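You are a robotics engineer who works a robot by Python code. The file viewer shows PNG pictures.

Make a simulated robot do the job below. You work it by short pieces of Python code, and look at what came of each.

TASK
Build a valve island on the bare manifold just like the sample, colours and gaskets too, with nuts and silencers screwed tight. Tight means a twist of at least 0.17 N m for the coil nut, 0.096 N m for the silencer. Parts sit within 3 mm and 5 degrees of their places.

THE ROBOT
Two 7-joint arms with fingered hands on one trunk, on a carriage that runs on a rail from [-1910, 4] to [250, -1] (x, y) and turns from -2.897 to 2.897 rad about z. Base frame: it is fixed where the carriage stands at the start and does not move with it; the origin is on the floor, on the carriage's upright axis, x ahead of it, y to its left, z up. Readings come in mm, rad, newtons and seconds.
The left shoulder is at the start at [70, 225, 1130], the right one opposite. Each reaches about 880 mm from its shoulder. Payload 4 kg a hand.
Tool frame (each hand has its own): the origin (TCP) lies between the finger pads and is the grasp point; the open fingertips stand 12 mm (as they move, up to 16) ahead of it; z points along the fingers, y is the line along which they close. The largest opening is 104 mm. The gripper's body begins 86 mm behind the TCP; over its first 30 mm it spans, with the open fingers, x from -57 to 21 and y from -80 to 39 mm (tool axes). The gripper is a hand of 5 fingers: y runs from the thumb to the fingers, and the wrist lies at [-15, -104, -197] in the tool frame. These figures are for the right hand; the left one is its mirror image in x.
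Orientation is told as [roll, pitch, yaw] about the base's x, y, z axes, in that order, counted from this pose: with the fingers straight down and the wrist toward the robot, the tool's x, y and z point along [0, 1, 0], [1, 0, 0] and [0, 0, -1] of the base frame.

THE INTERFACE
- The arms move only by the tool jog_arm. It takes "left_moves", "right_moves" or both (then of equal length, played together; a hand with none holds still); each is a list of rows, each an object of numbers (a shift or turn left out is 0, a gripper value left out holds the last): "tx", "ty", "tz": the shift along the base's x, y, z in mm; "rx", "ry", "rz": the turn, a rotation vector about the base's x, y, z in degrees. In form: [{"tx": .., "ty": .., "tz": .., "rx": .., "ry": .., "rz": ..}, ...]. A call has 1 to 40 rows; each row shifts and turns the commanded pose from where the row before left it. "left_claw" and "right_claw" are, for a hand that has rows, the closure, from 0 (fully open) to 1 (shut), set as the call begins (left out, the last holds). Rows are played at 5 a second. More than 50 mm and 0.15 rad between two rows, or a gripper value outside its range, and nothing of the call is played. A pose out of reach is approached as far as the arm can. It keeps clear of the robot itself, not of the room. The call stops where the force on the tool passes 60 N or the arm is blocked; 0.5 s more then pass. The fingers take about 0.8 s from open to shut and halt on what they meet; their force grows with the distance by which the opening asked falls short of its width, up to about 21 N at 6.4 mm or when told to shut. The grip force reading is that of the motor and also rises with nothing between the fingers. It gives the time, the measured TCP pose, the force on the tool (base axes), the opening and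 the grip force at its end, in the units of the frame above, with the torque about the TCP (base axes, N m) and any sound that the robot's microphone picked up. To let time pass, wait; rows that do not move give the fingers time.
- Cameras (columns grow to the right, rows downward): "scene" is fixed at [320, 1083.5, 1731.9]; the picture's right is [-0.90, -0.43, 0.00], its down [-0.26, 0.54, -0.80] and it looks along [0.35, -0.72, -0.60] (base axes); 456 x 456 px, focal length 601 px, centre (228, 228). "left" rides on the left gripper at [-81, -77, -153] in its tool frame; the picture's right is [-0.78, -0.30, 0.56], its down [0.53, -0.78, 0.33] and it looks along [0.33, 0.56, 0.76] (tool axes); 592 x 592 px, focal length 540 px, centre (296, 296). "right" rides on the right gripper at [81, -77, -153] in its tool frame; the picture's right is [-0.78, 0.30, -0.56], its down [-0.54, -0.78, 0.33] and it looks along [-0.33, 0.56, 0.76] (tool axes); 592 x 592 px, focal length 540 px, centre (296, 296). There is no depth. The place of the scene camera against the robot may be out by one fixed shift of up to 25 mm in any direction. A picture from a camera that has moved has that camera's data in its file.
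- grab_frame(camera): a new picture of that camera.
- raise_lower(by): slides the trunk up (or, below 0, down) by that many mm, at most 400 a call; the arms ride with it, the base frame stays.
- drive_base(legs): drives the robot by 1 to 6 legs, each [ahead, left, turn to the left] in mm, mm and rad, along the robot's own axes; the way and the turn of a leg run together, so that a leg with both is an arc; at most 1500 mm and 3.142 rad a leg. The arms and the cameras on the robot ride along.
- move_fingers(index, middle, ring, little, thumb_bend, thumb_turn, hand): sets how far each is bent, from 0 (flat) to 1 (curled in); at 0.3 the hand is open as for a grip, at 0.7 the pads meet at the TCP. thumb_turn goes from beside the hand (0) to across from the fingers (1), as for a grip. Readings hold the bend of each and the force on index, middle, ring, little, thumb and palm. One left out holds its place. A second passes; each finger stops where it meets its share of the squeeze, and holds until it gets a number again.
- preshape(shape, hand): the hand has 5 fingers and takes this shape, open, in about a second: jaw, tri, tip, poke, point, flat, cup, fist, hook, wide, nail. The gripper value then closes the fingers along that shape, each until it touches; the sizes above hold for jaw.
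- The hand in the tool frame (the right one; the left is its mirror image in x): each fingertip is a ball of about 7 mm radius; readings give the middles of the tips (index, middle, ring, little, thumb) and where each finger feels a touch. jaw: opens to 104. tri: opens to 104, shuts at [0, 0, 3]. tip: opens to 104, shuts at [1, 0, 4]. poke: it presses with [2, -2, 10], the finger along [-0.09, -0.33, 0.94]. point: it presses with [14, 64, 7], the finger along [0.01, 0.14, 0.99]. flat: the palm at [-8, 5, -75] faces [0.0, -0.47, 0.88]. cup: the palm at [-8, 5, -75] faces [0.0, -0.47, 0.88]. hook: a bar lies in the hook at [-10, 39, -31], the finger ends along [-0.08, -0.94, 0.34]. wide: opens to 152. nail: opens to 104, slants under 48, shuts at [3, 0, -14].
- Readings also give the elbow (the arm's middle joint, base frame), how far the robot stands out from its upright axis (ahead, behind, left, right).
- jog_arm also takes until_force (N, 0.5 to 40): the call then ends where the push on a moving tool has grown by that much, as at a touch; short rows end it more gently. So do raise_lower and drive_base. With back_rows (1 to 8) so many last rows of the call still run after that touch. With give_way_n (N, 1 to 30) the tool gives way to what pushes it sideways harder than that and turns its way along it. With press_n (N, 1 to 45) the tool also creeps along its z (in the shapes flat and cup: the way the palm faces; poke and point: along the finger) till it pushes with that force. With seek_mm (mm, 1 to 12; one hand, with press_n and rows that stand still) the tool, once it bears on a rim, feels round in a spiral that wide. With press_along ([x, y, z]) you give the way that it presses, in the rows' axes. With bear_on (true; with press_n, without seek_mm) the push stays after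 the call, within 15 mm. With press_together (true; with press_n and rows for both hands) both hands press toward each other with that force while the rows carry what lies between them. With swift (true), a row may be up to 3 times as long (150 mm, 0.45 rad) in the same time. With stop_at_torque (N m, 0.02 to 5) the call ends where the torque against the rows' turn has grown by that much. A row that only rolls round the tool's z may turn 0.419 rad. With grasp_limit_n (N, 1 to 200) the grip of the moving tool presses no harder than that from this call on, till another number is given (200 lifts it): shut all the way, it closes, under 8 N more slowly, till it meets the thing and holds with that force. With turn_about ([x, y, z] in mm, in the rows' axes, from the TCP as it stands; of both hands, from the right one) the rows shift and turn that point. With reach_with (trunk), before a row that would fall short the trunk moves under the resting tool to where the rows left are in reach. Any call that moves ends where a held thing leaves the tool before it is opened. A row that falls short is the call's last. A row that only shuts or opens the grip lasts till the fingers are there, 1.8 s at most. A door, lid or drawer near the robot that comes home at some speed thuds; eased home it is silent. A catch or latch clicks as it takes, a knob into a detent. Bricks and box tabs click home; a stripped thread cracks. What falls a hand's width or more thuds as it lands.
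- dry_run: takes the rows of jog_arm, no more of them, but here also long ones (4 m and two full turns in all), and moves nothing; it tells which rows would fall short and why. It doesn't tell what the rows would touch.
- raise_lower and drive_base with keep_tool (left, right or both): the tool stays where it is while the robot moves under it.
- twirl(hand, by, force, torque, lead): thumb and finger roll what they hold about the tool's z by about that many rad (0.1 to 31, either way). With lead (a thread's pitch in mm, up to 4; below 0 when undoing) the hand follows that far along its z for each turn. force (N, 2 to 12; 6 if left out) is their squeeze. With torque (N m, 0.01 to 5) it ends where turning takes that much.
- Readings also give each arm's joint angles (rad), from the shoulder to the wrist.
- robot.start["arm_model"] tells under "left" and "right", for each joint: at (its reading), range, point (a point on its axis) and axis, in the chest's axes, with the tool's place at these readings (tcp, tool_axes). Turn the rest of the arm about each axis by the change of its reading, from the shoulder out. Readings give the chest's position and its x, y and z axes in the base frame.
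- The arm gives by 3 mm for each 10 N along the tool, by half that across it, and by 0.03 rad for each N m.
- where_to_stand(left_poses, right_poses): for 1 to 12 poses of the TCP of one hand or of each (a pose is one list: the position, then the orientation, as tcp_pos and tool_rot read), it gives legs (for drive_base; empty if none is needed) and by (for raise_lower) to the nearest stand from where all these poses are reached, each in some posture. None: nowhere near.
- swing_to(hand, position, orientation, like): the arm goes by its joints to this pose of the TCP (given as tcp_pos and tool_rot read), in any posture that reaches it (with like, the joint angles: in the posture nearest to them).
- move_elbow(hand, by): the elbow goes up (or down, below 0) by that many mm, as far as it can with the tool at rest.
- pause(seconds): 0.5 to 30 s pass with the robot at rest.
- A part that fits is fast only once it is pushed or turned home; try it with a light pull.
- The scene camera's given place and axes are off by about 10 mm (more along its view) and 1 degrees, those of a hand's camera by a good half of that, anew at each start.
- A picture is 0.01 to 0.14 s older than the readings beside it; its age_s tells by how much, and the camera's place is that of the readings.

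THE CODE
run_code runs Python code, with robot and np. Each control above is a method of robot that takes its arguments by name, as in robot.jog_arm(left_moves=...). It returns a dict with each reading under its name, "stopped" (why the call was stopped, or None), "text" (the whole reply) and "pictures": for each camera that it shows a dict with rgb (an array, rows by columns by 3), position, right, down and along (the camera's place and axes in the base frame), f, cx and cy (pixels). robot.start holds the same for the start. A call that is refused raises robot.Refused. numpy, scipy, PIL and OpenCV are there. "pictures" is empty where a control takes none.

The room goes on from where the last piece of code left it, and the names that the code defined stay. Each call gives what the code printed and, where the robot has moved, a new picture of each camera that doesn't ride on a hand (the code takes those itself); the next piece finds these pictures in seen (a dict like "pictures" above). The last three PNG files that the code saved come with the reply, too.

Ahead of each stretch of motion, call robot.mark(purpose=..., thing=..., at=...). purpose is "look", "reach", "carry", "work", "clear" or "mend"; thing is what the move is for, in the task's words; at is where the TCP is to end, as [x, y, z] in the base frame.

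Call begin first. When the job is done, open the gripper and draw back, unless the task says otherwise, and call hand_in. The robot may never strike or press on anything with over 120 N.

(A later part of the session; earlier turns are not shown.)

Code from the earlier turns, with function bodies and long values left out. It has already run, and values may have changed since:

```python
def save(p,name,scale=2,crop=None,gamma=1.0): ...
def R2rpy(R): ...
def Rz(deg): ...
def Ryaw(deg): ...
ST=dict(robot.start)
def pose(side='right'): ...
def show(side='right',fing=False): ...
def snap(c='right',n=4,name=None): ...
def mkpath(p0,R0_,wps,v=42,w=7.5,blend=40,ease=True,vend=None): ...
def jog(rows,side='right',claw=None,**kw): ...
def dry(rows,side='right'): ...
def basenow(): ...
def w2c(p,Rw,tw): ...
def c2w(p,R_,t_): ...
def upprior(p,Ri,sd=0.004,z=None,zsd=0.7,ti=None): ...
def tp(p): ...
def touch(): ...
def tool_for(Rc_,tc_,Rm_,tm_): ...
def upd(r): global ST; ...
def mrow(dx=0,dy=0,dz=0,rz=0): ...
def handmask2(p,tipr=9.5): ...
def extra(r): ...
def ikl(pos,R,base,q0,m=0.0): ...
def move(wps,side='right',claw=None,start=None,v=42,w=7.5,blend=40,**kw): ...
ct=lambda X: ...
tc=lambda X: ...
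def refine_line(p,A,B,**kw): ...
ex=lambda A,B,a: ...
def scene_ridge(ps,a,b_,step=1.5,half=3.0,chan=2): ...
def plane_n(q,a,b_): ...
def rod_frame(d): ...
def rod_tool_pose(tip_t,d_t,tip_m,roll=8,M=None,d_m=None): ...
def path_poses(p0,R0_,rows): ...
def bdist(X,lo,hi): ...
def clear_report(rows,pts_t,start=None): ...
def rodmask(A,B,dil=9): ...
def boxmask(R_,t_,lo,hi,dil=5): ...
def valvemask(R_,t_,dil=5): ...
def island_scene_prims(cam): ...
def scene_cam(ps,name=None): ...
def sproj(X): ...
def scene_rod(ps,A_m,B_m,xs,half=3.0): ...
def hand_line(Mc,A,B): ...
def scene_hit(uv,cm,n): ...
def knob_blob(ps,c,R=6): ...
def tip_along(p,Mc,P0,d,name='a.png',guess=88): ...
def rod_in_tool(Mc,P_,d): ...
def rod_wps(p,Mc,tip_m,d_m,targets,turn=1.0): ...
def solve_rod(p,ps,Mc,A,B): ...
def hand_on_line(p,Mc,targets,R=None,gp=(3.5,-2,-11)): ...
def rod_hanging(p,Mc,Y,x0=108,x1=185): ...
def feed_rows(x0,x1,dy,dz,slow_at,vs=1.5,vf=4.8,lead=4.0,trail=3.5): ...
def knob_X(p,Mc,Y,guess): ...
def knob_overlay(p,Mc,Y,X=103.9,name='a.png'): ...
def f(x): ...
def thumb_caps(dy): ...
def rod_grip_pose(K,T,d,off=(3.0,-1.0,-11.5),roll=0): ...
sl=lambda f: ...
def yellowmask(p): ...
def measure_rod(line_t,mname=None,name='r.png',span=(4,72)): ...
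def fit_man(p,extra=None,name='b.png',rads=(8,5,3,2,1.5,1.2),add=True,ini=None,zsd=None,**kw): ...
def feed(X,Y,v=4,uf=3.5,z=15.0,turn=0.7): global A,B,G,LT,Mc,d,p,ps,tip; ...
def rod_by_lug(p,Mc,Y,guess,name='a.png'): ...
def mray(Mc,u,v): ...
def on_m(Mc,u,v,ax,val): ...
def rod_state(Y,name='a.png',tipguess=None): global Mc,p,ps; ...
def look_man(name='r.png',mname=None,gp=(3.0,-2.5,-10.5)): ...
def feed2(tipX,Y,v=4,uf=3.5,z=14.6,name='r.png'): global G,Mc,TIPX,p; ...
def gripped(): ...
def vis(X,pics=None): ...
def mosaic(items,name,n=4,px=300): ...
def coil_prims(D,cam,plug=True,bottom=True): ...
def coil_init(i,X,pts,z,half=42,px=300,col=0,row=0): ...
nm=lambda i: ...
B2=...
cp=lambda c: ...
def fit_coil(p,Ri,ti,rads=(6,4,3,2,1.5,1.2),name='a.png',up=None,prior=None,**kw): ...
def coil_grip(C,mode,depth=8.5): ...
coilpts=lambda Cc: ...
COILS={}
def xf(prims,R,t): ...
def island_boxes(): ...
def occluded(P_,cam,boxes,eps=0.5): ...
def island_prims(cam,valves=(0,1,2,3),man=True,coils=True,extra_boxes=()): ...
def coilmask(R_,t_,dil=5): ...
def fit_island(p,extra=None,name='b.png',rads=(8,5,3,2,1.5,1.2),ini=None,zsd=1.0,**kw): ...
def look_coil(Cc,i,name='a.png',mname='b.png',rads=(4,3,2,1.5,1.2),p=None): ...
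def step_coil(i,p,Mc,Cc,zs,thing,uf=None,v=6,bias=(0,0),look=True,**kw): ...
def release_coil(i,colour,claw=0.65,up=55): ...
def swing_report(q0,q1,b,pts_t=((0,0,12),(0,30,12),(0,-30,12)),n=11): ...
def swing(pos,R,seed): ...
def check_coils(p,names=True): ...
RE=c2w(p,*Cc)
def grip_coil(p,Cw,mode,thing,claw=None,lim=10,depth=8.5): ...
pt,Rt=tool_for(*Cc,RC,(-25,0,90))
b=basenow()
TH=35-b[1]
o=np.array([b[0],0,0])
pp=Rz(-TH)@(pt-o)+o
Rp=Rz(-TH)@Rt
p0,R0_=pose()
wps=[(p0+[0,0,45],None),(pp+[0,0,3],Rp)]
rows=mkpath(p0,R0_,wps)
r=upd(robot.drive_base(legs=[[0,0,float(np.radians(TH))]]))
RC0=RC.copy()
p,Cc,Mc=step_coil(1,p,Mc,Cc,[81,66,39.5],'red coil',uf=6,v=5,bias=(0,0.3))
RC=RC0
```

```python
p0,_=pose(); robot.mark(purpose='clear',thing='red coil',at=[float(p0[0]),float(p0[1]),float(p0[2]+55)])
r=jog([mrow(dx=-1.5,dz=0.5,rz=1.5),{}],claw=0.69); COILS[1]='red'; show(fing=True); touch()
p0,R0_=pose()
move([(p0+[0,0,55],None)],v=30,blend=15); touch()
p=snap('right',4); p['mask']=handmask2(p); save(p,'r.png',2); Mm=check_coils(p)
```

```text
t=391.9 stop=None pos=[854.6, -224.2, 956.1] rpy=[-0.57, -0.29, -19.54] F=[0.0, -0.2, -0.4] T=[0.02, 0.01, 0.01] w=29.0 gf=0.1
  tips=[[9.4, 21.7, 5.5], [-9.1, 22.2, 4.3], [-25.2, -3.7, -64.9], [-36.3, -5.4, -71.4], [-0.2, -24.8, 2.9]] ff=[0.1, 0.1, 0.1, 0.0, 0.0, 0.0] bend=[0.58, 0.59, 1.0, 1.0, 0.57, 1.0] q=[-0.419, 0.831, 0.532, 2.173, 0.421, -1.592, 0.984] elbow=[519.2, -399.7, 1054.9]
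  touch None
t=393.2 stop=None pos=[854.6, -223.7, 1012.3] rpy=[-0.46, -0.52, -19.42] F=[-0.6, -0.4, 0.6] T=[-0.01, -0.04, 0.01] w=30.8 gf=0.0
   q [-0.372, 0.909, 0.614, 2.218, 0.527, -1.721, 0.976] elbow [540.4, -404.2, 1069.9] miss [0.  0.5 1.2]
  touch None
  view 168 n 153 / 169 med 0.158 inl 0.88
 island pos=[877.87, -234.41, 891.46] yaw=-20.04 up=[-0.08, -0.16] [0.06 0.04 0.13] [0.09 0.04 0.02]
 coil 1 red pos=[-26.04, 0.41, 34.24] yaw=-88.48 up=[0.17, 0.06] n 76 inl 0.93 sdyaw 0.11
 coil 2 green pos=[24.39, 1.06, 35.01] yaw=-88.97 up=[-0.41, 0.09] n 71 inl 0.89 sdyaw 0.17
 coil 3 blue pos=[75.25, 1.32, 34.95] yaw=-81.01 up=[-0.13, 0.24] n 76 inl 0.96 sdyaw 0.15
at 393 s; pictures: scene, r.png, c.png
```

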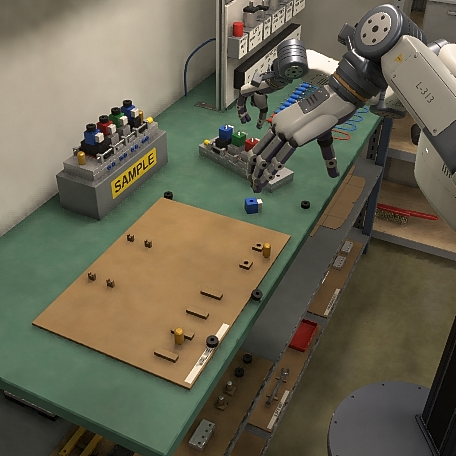

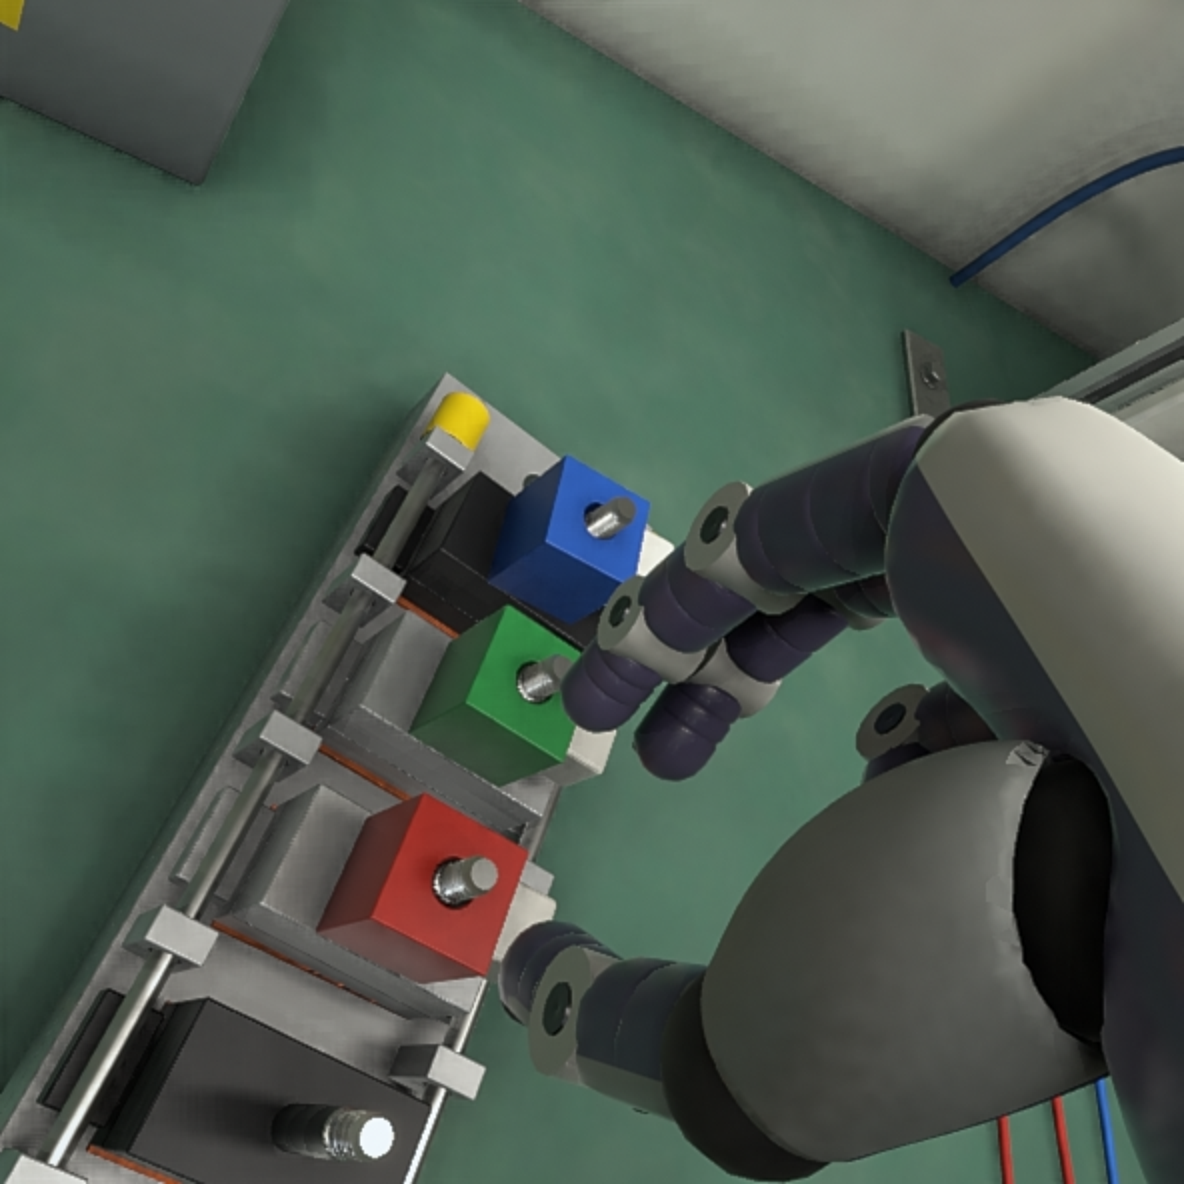

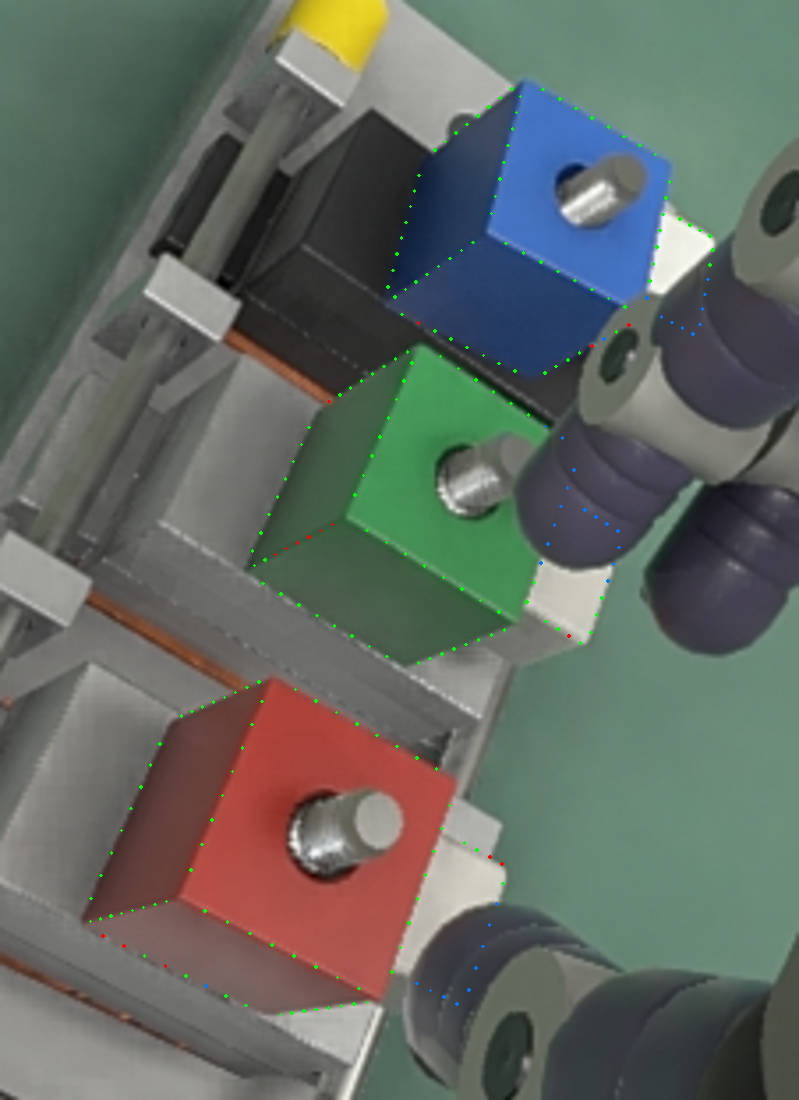

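```python
Pb,Rb=coil_grip(B2,'plug'); print(Pb,np.degrees(R2rpy(Rb)))
p0,R0_=pose()
wps=[((815,-135,1005),Ryaw(10)),(Pb+[0,0,72],Rb)]
rows=mkpath(p0,R0_,wps); print(dry(rows)['text'][:200]); clear_report(rows,[[0,0,12],[0,35,12],[0,-35,12]])
qb,e,el=ikl(Pb+[0,0,72],Rb,basenow(),np.array([0,0.7,0.2,2.1,0.7,-1.4,0.2])); print(qb.round(2),e,el); swing_report(np.array(ST['right_joint angles']),qb,basenow())
```

```text
[770.51 -55.35 882.85] [ 0.18 -0.11 39.8 ]
every row is in reach
right fingertips at the last pose, as now bent (base frame): [[782.0, -35.0, 949.0], [794.0, -49.0, 950.0], [782.0, -81.0, 1010.0], [789.0, -90.0, 1016.0], [752.0, -72.0, 951.0]]
[ 852. -218. 1012.] [-0.38  0.9   0.61  2.23  0.54 -1.7   0.96] 0.0 [ 539. -402. 1073.] held: sample 208 man 33 zmin 1000 | hand: sample 191 man 114 | arm: man 237
[ 843. -198. 1010.] [-0.39  0.9   0.6   2.27  0.57 -1.66  0.9 ] 0.0 [ 537. -403. 1073.] held: sample 209 man 34 zmin 998 | hand: sample 196 man 106 | arm: man 239
[ 833. -176. 1008.] [-0.4   0.9   0.58  2.3   0.61 -1.62  0.84] 0.0 [ 536. -404. 1074.] held: sample 215 man 42 zmin 996 | hand: sample 206 man 103 | arm: man 241
[ 824. -155. 1007.] [-0.4   0.91  0.56  2.33  0.65 -1.57  0.79] 0.0 [ 537. -405. 1075.] held: sample 224 man 55 zmin 995 | hand: sample 215 man 102 | arm: man 242
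[ 815. -135. 1004.] [-0.4   0.92  0.52  2.35  0.69 -1.52  0.73] 0.0 [ 538. -406. 1077.] held: sample 234 man 70 zmin 992 | hand: sample 215 man 106 | arm: man 242
[ 804. -116.  993.] [-0.41  0.92  0.48  2.36  0.71 -1.45  0.66] 0.0 [ 536. -406. 1077.] held: sample 245 man 68 zmin 981 | hand: sample 219 man 108 | arm: man 238
[794. -97. 981.] [-0.42  0.92  0.43  2.36  0.72 -1.38  0.59] 0.0 [ 536. -407. 1077.] held: sample 257 man 71 zmin 969 | hand: sample 225 man 115 | arm: man 232
[783. -78. 969.] [-0.42  0.93  0.37  2.36  0.74 -1.31  0.51] 0.0 [ 538. -407. 1078.] held: sample 270 man 80 zmin 957 | hand: sample 233 man 125 | arm: man 226
[773. -60. 958.] [-0.4   0.94  0.3   2.35  0.76 -1.25  0.44] 0.0 [ 542. -406. 1079.] held: sample 282 man 92 zmin 946 | hand: sample 240 man 120 | arm: man 220
[771. -55. 955.] [-0.39  0.95  0.27  2.34  0.77 -1.23  0.42] 0.0 [ 544. -405. 1080.] held: sample 286 man 96 zmin 943 | hand: sample 243 man 119 | arm: man 218
[-0.27  0.66  0.33  2.34  0.71 -1.45  0.18] 0.0 [ 511.06 -348.73 1006.38]
[ 854. -223. 1012.] [ -1.  -0. -19.] [ 541. -402. 1074.] held: sample 212 man 31 zmin 1000 | hand: sample 190 man 107 | arm: man 224
[ 847. -208. 1002.] [ -1.   1. -14.] [ 538. -398. 1067.] held: sample 213 man 21 zmin 990 | hand: sample 190 man 94 | arm: man 218
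[ 839. -192.  993.] [-2.  2. -8.] [ 535. -393. 1059.] held: sample 217 man 14 zmin 980 | hand: sample 194 man 84 | arm: man 214
[ 831. -176.  985.] [-2.  3. -2.] [ 532. -389. 1052.] held: sample 223 man 15 zmin 971 | hand: sample 202 man 75 | arm: man 209
[ 823. -159.  977.] [-1.  4.  4.] [ 529. -384. 1045.] held: sample 231 man 28 zmin 963 | hand: sample 212 man 67 | arm: man 206
[ 815. -143.  971.] [-1.  4. 10.] [ 526. -378. 1038.] held: sample 240 man 36 zmin 957 | hand: sample 212 man 66 | arm: man 203
[ 806. -126.  966.] [-1.  4. 16.] [ 523. -373. 1032.] held: sample 249 man 34 zmin 952 | hand: sample 215 man 72 | arm: man 201
[ 797. -108.  961.] [-0.  3. 22.] [ 520. -367. 1025.] held: sample 258 man 36 zmin 948 | hand: sample 220 man 84 | arm: man 199
[789. -91. 958.] [-0.  3. 28.] [ 517. -361. 1019.] held: sample 268 man 44 zmin 945 | hand: sample 226 man 100 | arm: man 199
[780. -73. 956.] [ 0.  1. 34.] [ 514. -355. 1012.] held: sample 279 man 57 zmin 943 | hand: sample 234 man 106 | arm: man 199
[771. -55. 955.] [ 0. -0. 40.] [ 511. -349. 1006.] held: sample 289 man 72 zmin 943 | hand: sample 243 man 109 | arm: man 197
at 393 s; pictures: scene
```

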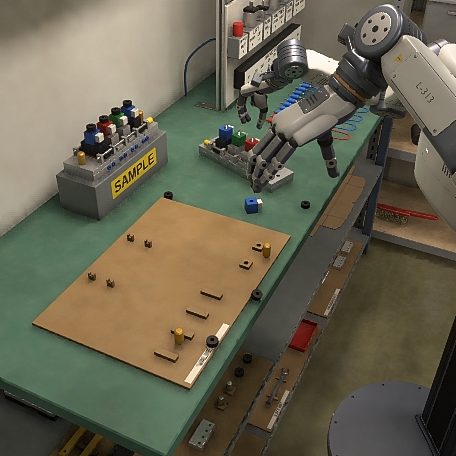

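```python
robot.mark(purpose='reach',thing='blue coil',at=[float(v) for v in Pb])
move(wps,claw=0.45)
p=snap('right',4); p['mask']=handmask2(p); save(p,'r.png',2)
Cc=fit_coil(p,*w2c(p,*B2),rads=(12,8,6,4,3,2,1.5,1.2),up=0.005)
```

```text
t=395.7 stop=None pos=[770.0, -56.8, 952.9] rpy=[0.46, 0.11, 39.99] F=[0.6, 0.4, 0.4] T=[-0.01, 0.02, -0.05] w=55.7 gf=0.2
   q [-0.401, 0.948, 0.284, 2.346, 0.784, -1.236, 0.412] elbow [545.0, -404.3, 1080.4] miss [-0.51 -1.45 -1.95]
  view 169 n 106 / 112 med 0.189 inl 0.9
 coil pos=[775.62, -50.45, 860.24] yaw=-140.47 up=[-0.33, -0.23] [0.1  0.09 0.25] [0.12 0.15 0.12]
   tool pos=[0.63, 8.62, 93.23] xaxis=[0.008, -1.0, 0.009] zaxis=[0.009, -0.009, -1.0]
at 396 s; pictures: scene, r.png, a.png
```

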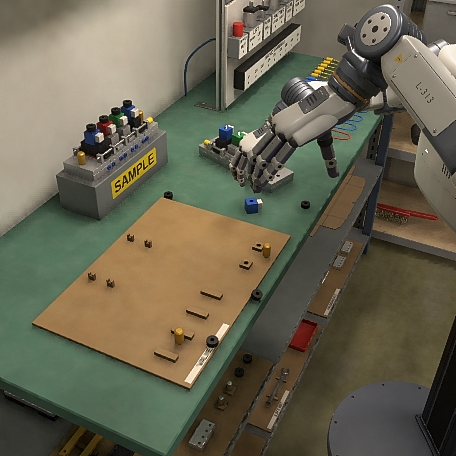

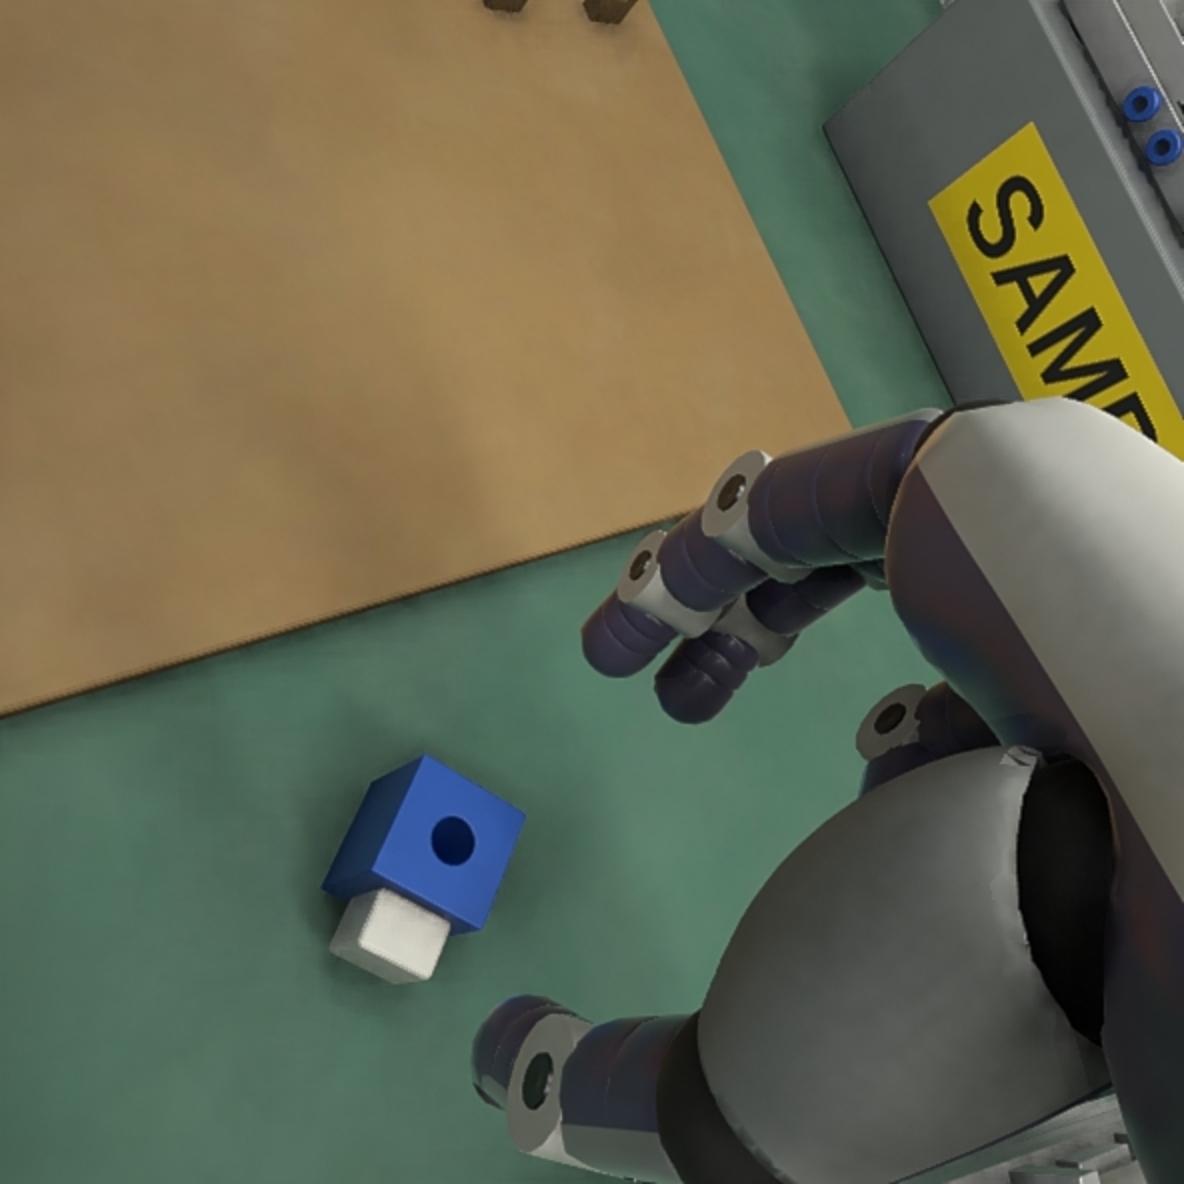

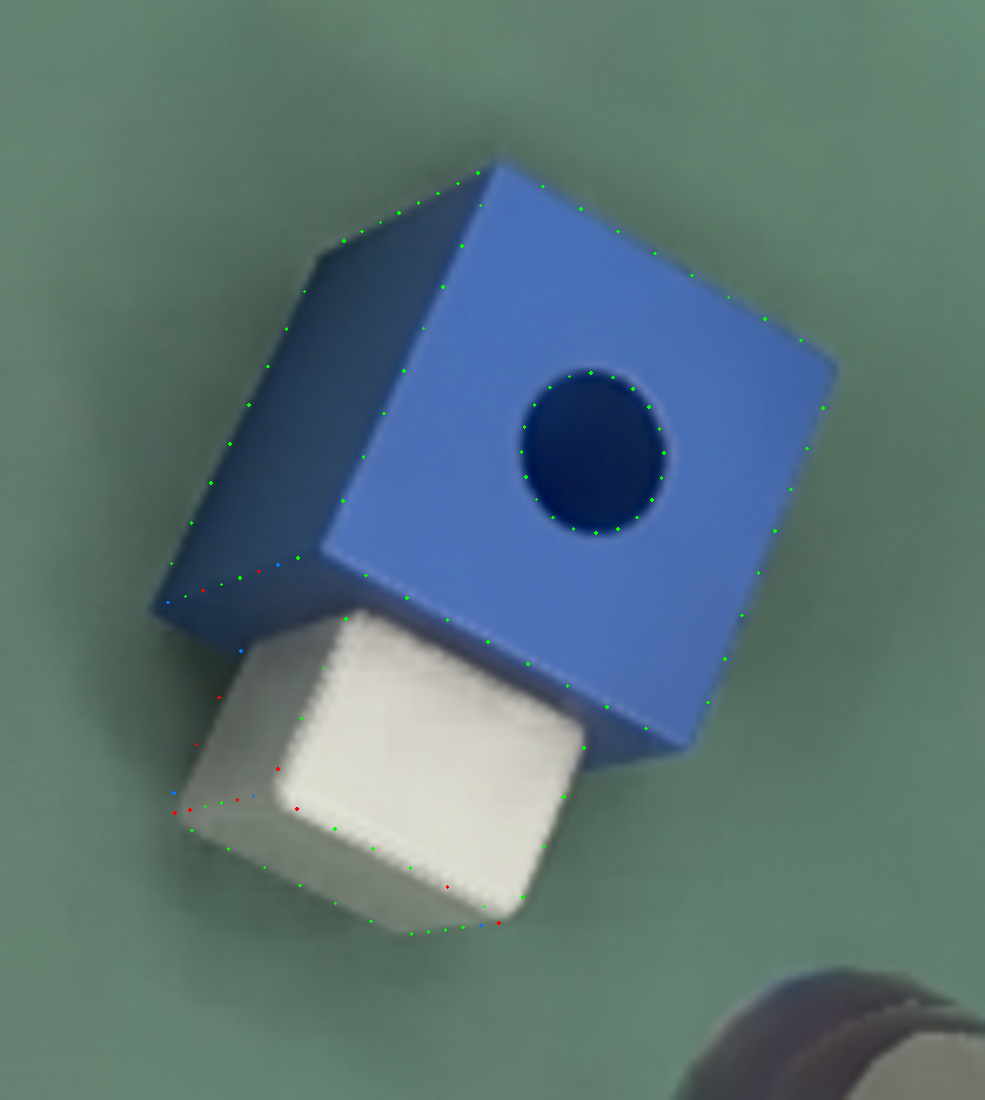

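```python
Ri,ti=Cc
Cc=fit_coil(p,Ri,ti,rads=(3,2,1.5,1.2),prior=upprior(p,Ri,0.005,z=862.3,zsd=0.2,ti=ti),name=None)
B2=c2w(p,*Cc)
p,Cc=grip_coil(p,B2,'plug','blue coil',lim=9); assert gripped(); save(p,'r.png',2)
pt,Rt=tool_for(*Cc,RC,(-75,0,88)); print(pt,np.degrees(R2rpy(Rt)))
p0,R0_=pose(); wps=[(p0+[0,0,50],None),(p0+[8,-35,120],Ryaw(50)),(pt+[0,0,6],Rt),(pt,None)]
rows=mkpath(p0,R0_,wps); print(dry(rows)['text'][:200]); clear_report(rows,coilpts(Cc))
```

```text
view 169 n 104 / 112 med 0.205 inl 0.83
 coil pos=[774.7, -50.54, 861.93] yaw=-140.81 up=[-0.16, 0.08] [0.12 0.07 0.17] [0.12 0.19 0.13]
   tool pos=[1.17, 7.85, 91.54] xaxis=[0.014, -1.0, 0.004] zaxis=[0.011, -0.004, -1.0]
t=397.2 stop=None pos=[771.1, -56.7, 880.4] rpy=[-0.29, -0.23, 39.53] F=[0.5, 0.3, -0.1] T=[-0.01, 0.03, 0.0] w=55.7 gf=0.1
   q [-0.424, 0.846, 0.136, 2.234, 0.606, -1.082, 0.368] elbow [519.4, -397.5, 1053.0] miss [ 1.26 -2.66 -1.82]
  touch None
t=399.2 stop=None pos=[771.0, -56.6, 880.5] rpy=[-0.23, -0.23, 39.53] F=[-0.4, -0.2, 0.4] T=[0.02, 0.05, -0.01] w=37.6 gf=9.1
  tips=[[8.6, 24.9, 4.8], [-9.8, 25.1, 2.4], [-23.6, -6.2, -61.4], [-36.4, -7.2, -68.8], [0.0, -25.3, 2.7]] ff=[4.2, 3.4, 0.1, 0.1, 7.2, 0.0] bend=[0.56, 0.56, 1.0, 1.0, 0.55, 1.0] q=[-0.424, 0.846, 0.136, 2.234, 0.606, -1.082, 0.37] elbow=[519.4, -397.5, 1053.0]
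  touch [[7.7, 19.7, 4.5], [-9.3, 19.3, 3.1], None, None, [0.8, -20.9, 2.6]]
  view 170 n 66 / 112 med 0.103 inl 0.89
 coil pos=[775.53, -52.81, 860.73] yaw=-141.14 up=[0.5, 0.68] [0.18 0.11 0.2 ] [0.11 0.23 0.15]
   tool pos=[-0.21, 5.12, 21.22] xaxis=[0.011, -1.0, -0.018] zaxis=[0.001, 0.018, -1.0]
[ 805.43 -213.67 1000.21] [ 0.05 -1.01 70.65]
every row is in reach
right fingertips at the last pose, as now bent (base frame): [[806.0, -185.0, 999.0], [822.0, -190.0, 1000.0], [825.0, -227.0, 1065.0], [836.0, -231.0, 1071.0], [796.0, -235.0, 9
[771. -57. 892.] [-0.43  0.86  0.16  2.25  0.63 -1.1   0.37] 0.0 [ 521. -399. 1057.] held: sample 288 man 82 zmin 870 | hand: sample 243 man 84 | arm: man 175
[771. -59. 930.] [-0.43  0.92  0.25  2.31  0.72 -1.18  0.39] 0.0 [ 533. -405. 1071.] held: sample 287 man 80 zmin 909 | hand: sample 242 man 100 | arm: man 200
[775. -74. 966.] [-0.48  0.96  0.42  2.33  0.92 -1.21  0.25] 0.0 [ 535. -416. 1088.] held: sample 284 man 66 zmin 944 | hand: sample 237 man 115 | arm: man 219
[780. -95. 997.] [-0.52  0.96  0.6   2.31  1.12 -1.26  0.07] 0.0 [ 532. -422. 1095.] held: sample 280 man 65 zmin 976 | hand: sample 232 man 136 | arm: man 238
[ 788. -132. 1002.] [-0.56  0.91  0.75  2.22  1.3  -1.31 -0.21] 0.0 [ 514. -424. 1089.] held: sample 273 man 50 zmin 981 | hand: sample 225 man 133 | arm: man 239
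[ 796. -171. 1004.] [-0.58  0.88  0.86  2.11  1.45 -1.38 -0.48] 0.0 [ 504. -425. 1086.] held: sample 265 man 19 zmin 983 | hand: sample 218 man 118 | arm: man 244
[ 804. -207. 1004.] [-0.59  0.88  0.93  1.99  1.55 -1.46 -0.7 ] 0.0 [ 502. -426. 1087.] held: sample 260 man 17 zmin 983 | hand: sample 213 man 106 | arm: man 254
[ 805. -214. 1000.] [-0.59  0.88  0.93  1.96  1.57 -1.47 -0.75] 0.0 [ 501. -426. 1087.] held: sample 260 man 16 zmin 979 | hand: sample 213 man 101 | arm: man 253
at 399 s; pictures: scene, a.png, r.png
```

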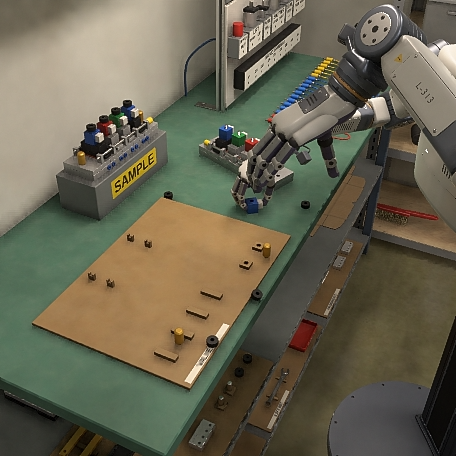

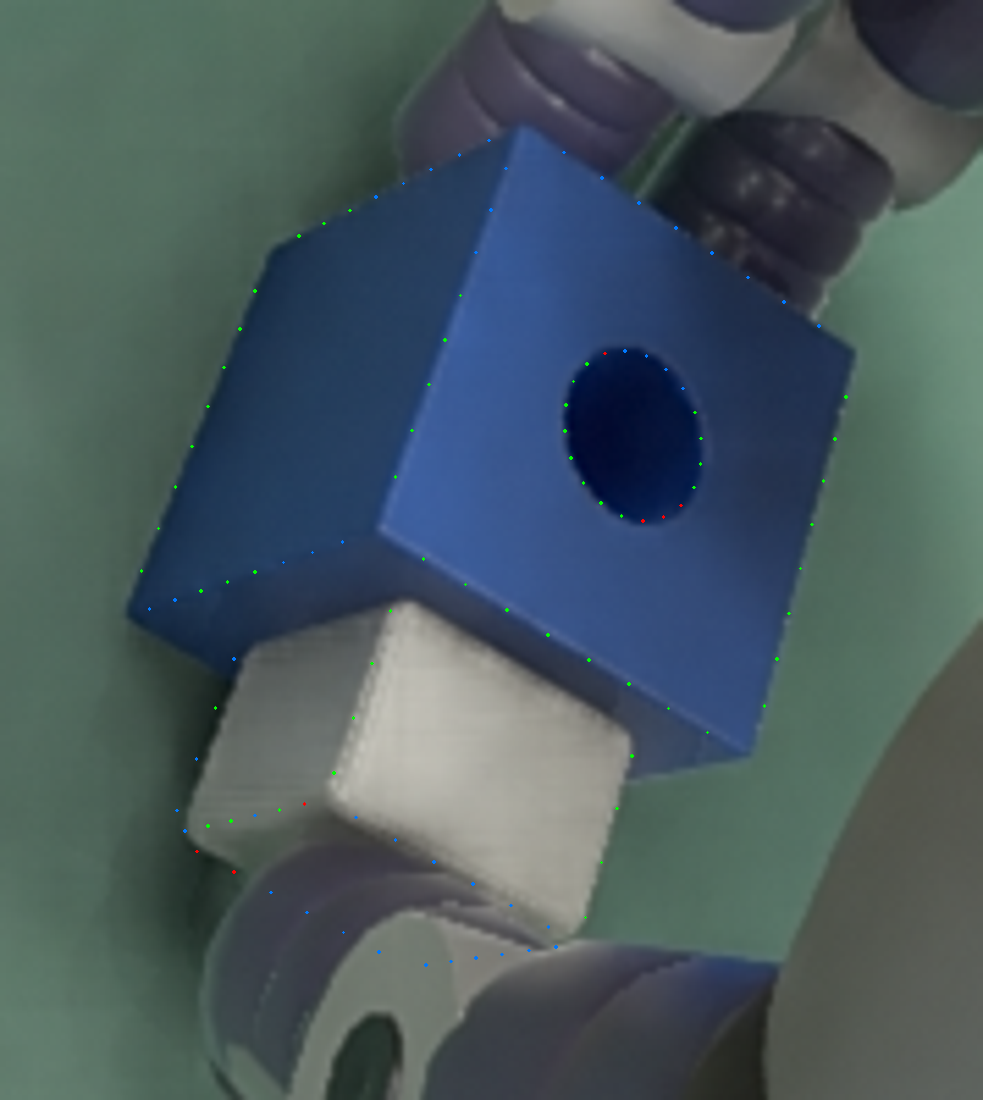

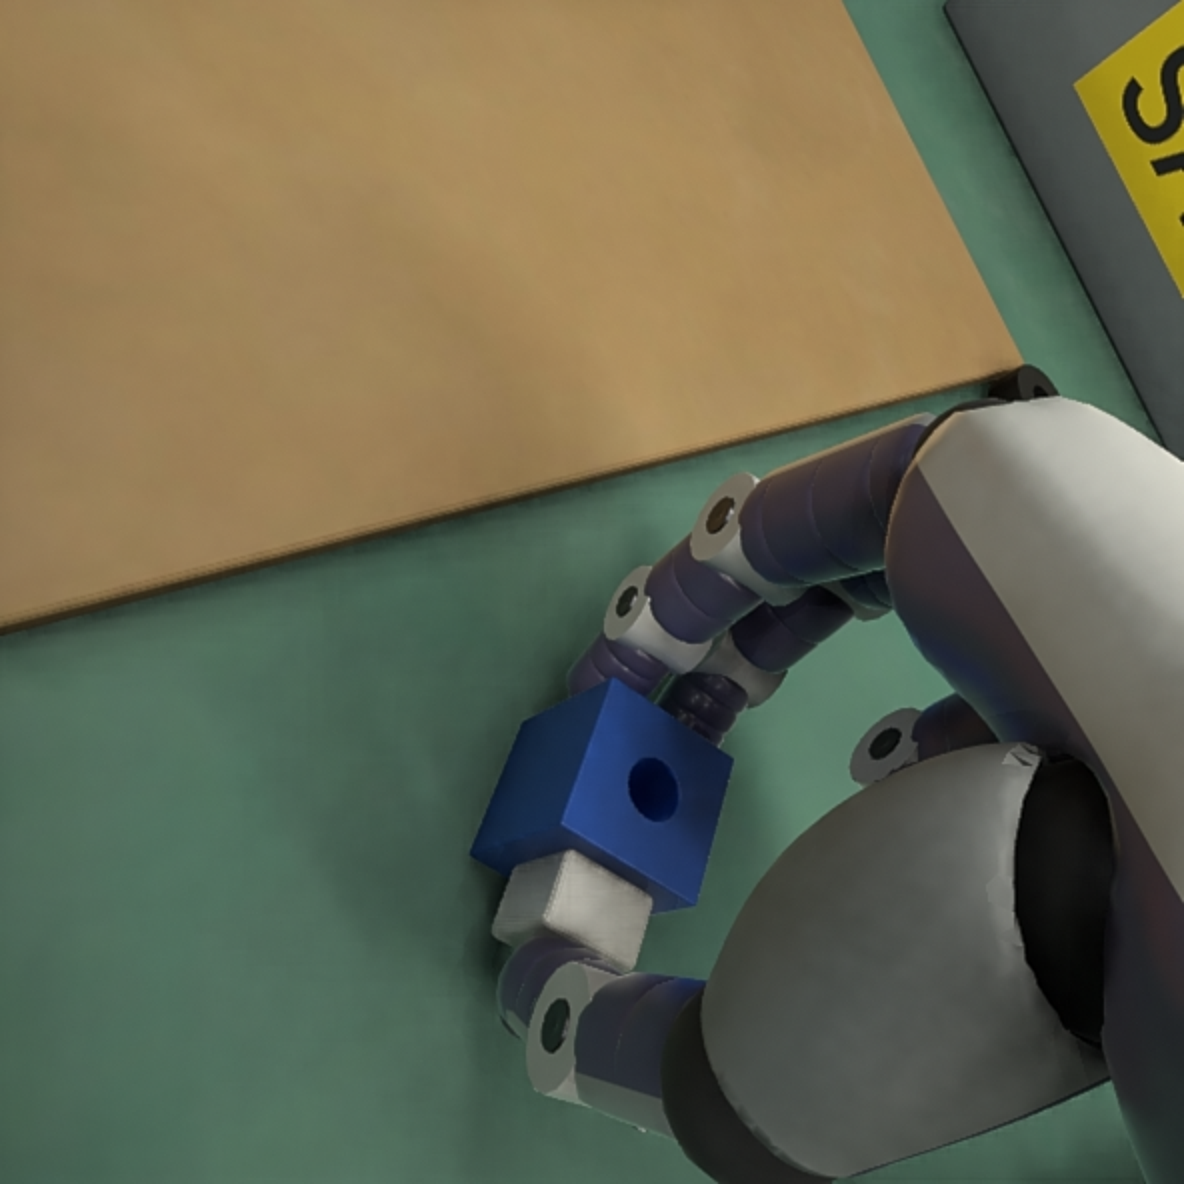

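```python
robot.mark(purpose='carry',thing='blue coil',at=[float(v) for v in pt])
move(wps); touch(); assert gripped()
p,Cc,Mc=look_coil(Cc,0)
```

```text
t=401.3 stop=None pos=[806.0, -209.5, 1001.8] rpy=[-0.06, -1.15, 70.47] F=[-0.2, -0.1, -0.4] T=[-0.01, -0.02, 0.01] w=37.0 gf=9.0
   q [-0.663, 0.911, 0.941, 1.974, 1.6, -1.398, -0.735] elbow [501.0, -434.2, 1101.9] miss [0.57 4.17 1.59]
  touch [[8.3, 19.9, 3.5], [-9.2, 19.9, 2.8], None, None, [-1.8, -20.8, 3.6]]
  view 171 n 75 / 112 med 0.15 inl 0.92
 coil pos=[808.08, -205.04, 981.42] yaw=-109.58 up=[-0.85, 0.27] [0.16 0.12 0.19] [0.12 0.2  0.12]
   tool pos=[-0.57, 4.62, 20.97] xaxis=[-0.001, -1.0, -0.02] zaxis=[0.015, 0.02, -1.0]
  view 171 n 123 / 179 med 0.151 inl 0.85
 island pos=[879.01, -234.54, 891.43] yaw=-20.01 up=[-0.05, 0.08] [0.03 0.07 0.2 ] [0.11 0.1  0.04]
  view 171 n 87 / 109 med 0.195 inl 0.86
 island pos=[878.98, -233.47, 891.54] yaw=-19.73 up=[0.16, 0.04] [0.16 0.23 0.21] [0.15 0.16 0.12]
coil vs manifold pos=[-76.62, 3.36, 90.1] yaw=-89.57 up=[-0.82, -0.09]
coil vs valve    pos=[-76.56, 2.68, 89.69] yaw=-89.85 up=[-1.04, -0.13]
at 401 s; pictures: scene, a.png, b.png, c.png
```

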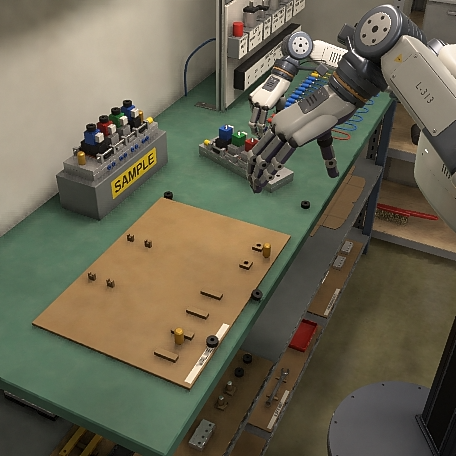

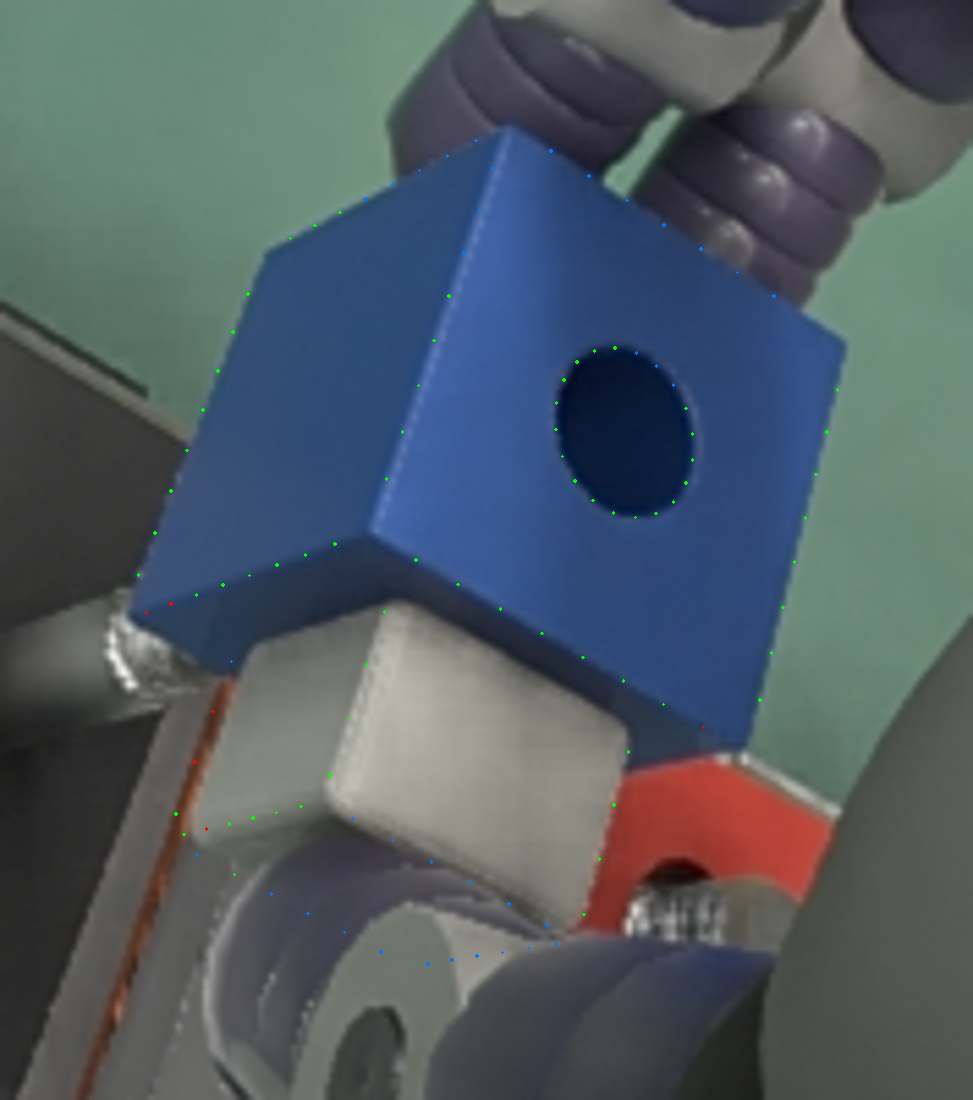

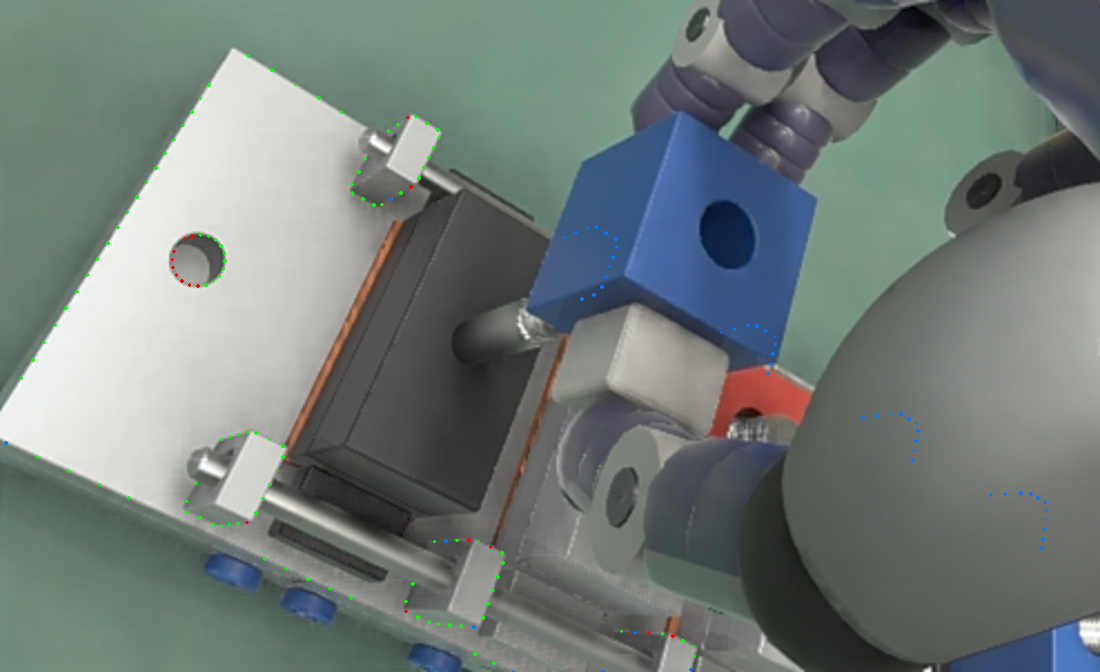

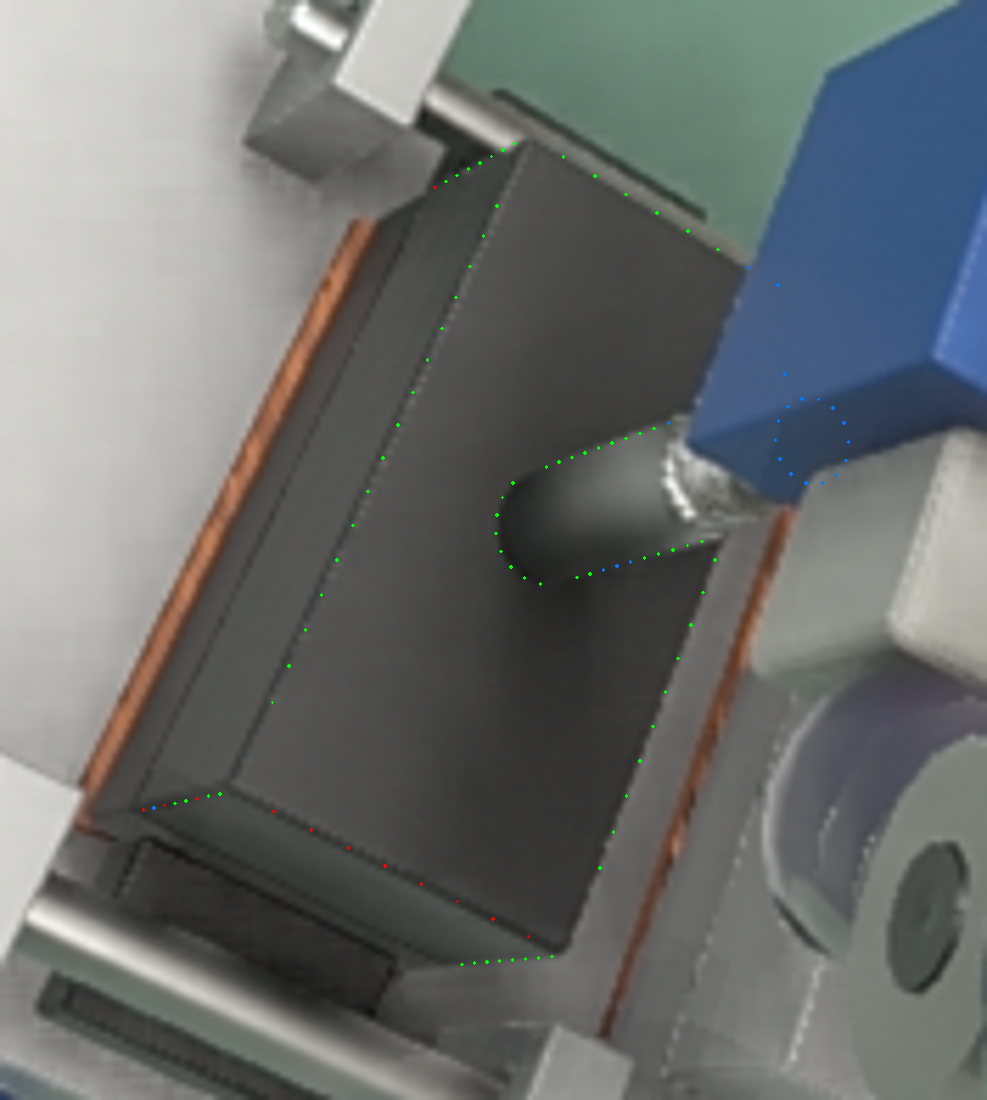

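```python
p,Cc,Mc=step_coil(0,p,Mc,Cc,[82,77.5],'blue coil',bias=(-0.3,0.6))
```

```text
t=402.2 stop=None pos=[805.1, -212.8, 990.7] rpy=[1.09, -0.8, 69.9] F=[0.0, -0.8, -0.8] T=[-0.03, -0.02, 0.01] w=37.0 gf=8.6
   q [-0.661, 0.908, 0.915, 1.948, 1.595, -1.389, -0.744] elbow [497.1, -434.8, 1101.9] miss [-1.42 -0.4   0.79]
  touch [[8.0, 19.4, 4.1], [-8.7, 20.3, 3.0], None, None, [-1.5, -21.2, 2.9]]
  view 172 n 72 / 112 med 0.125 inl 0.96
 coil pos=[807.5, -208.0, 969.11] yaw=-109.91 up=[0.33, 0.26] [0.17 0.11 0.19] [0.11 0.2  0.12]
   tool pos=[-0.64, 4.71, 21.09] xaxis=[-0.002, -1.0, -0.02] zaxis=[0.015, 0.02, -1.0]
  view 172 n 128 / 175 med 0.194 inl 0.84
 island pos=[877.96, -234.87, 890.87] yaw=-19.99 up=[-0.08, 0.15] [0.03 0.07 0.13] [0.1  0.07 0.03]
  view 172 n 67 / 110 med 0.176 inl 0.84
 island pos=[878.0, -233.71, 891.03] yaw=-19.71 up=[0.04, -0.01] [0.16 0.22 0.22] [0.17 0.17 0.11]
coil vs manifold pos=[-75.24, 1.02, 78.41] yaw=-89.93 up=[0.34, 0.24]
coil vs valve    pos=[-75.1, 0.42, 78.03] yaw=-90.21 up=[0.18, 0.35]
at 402 s; pictures: scene, a.png, b.png, c.png
```

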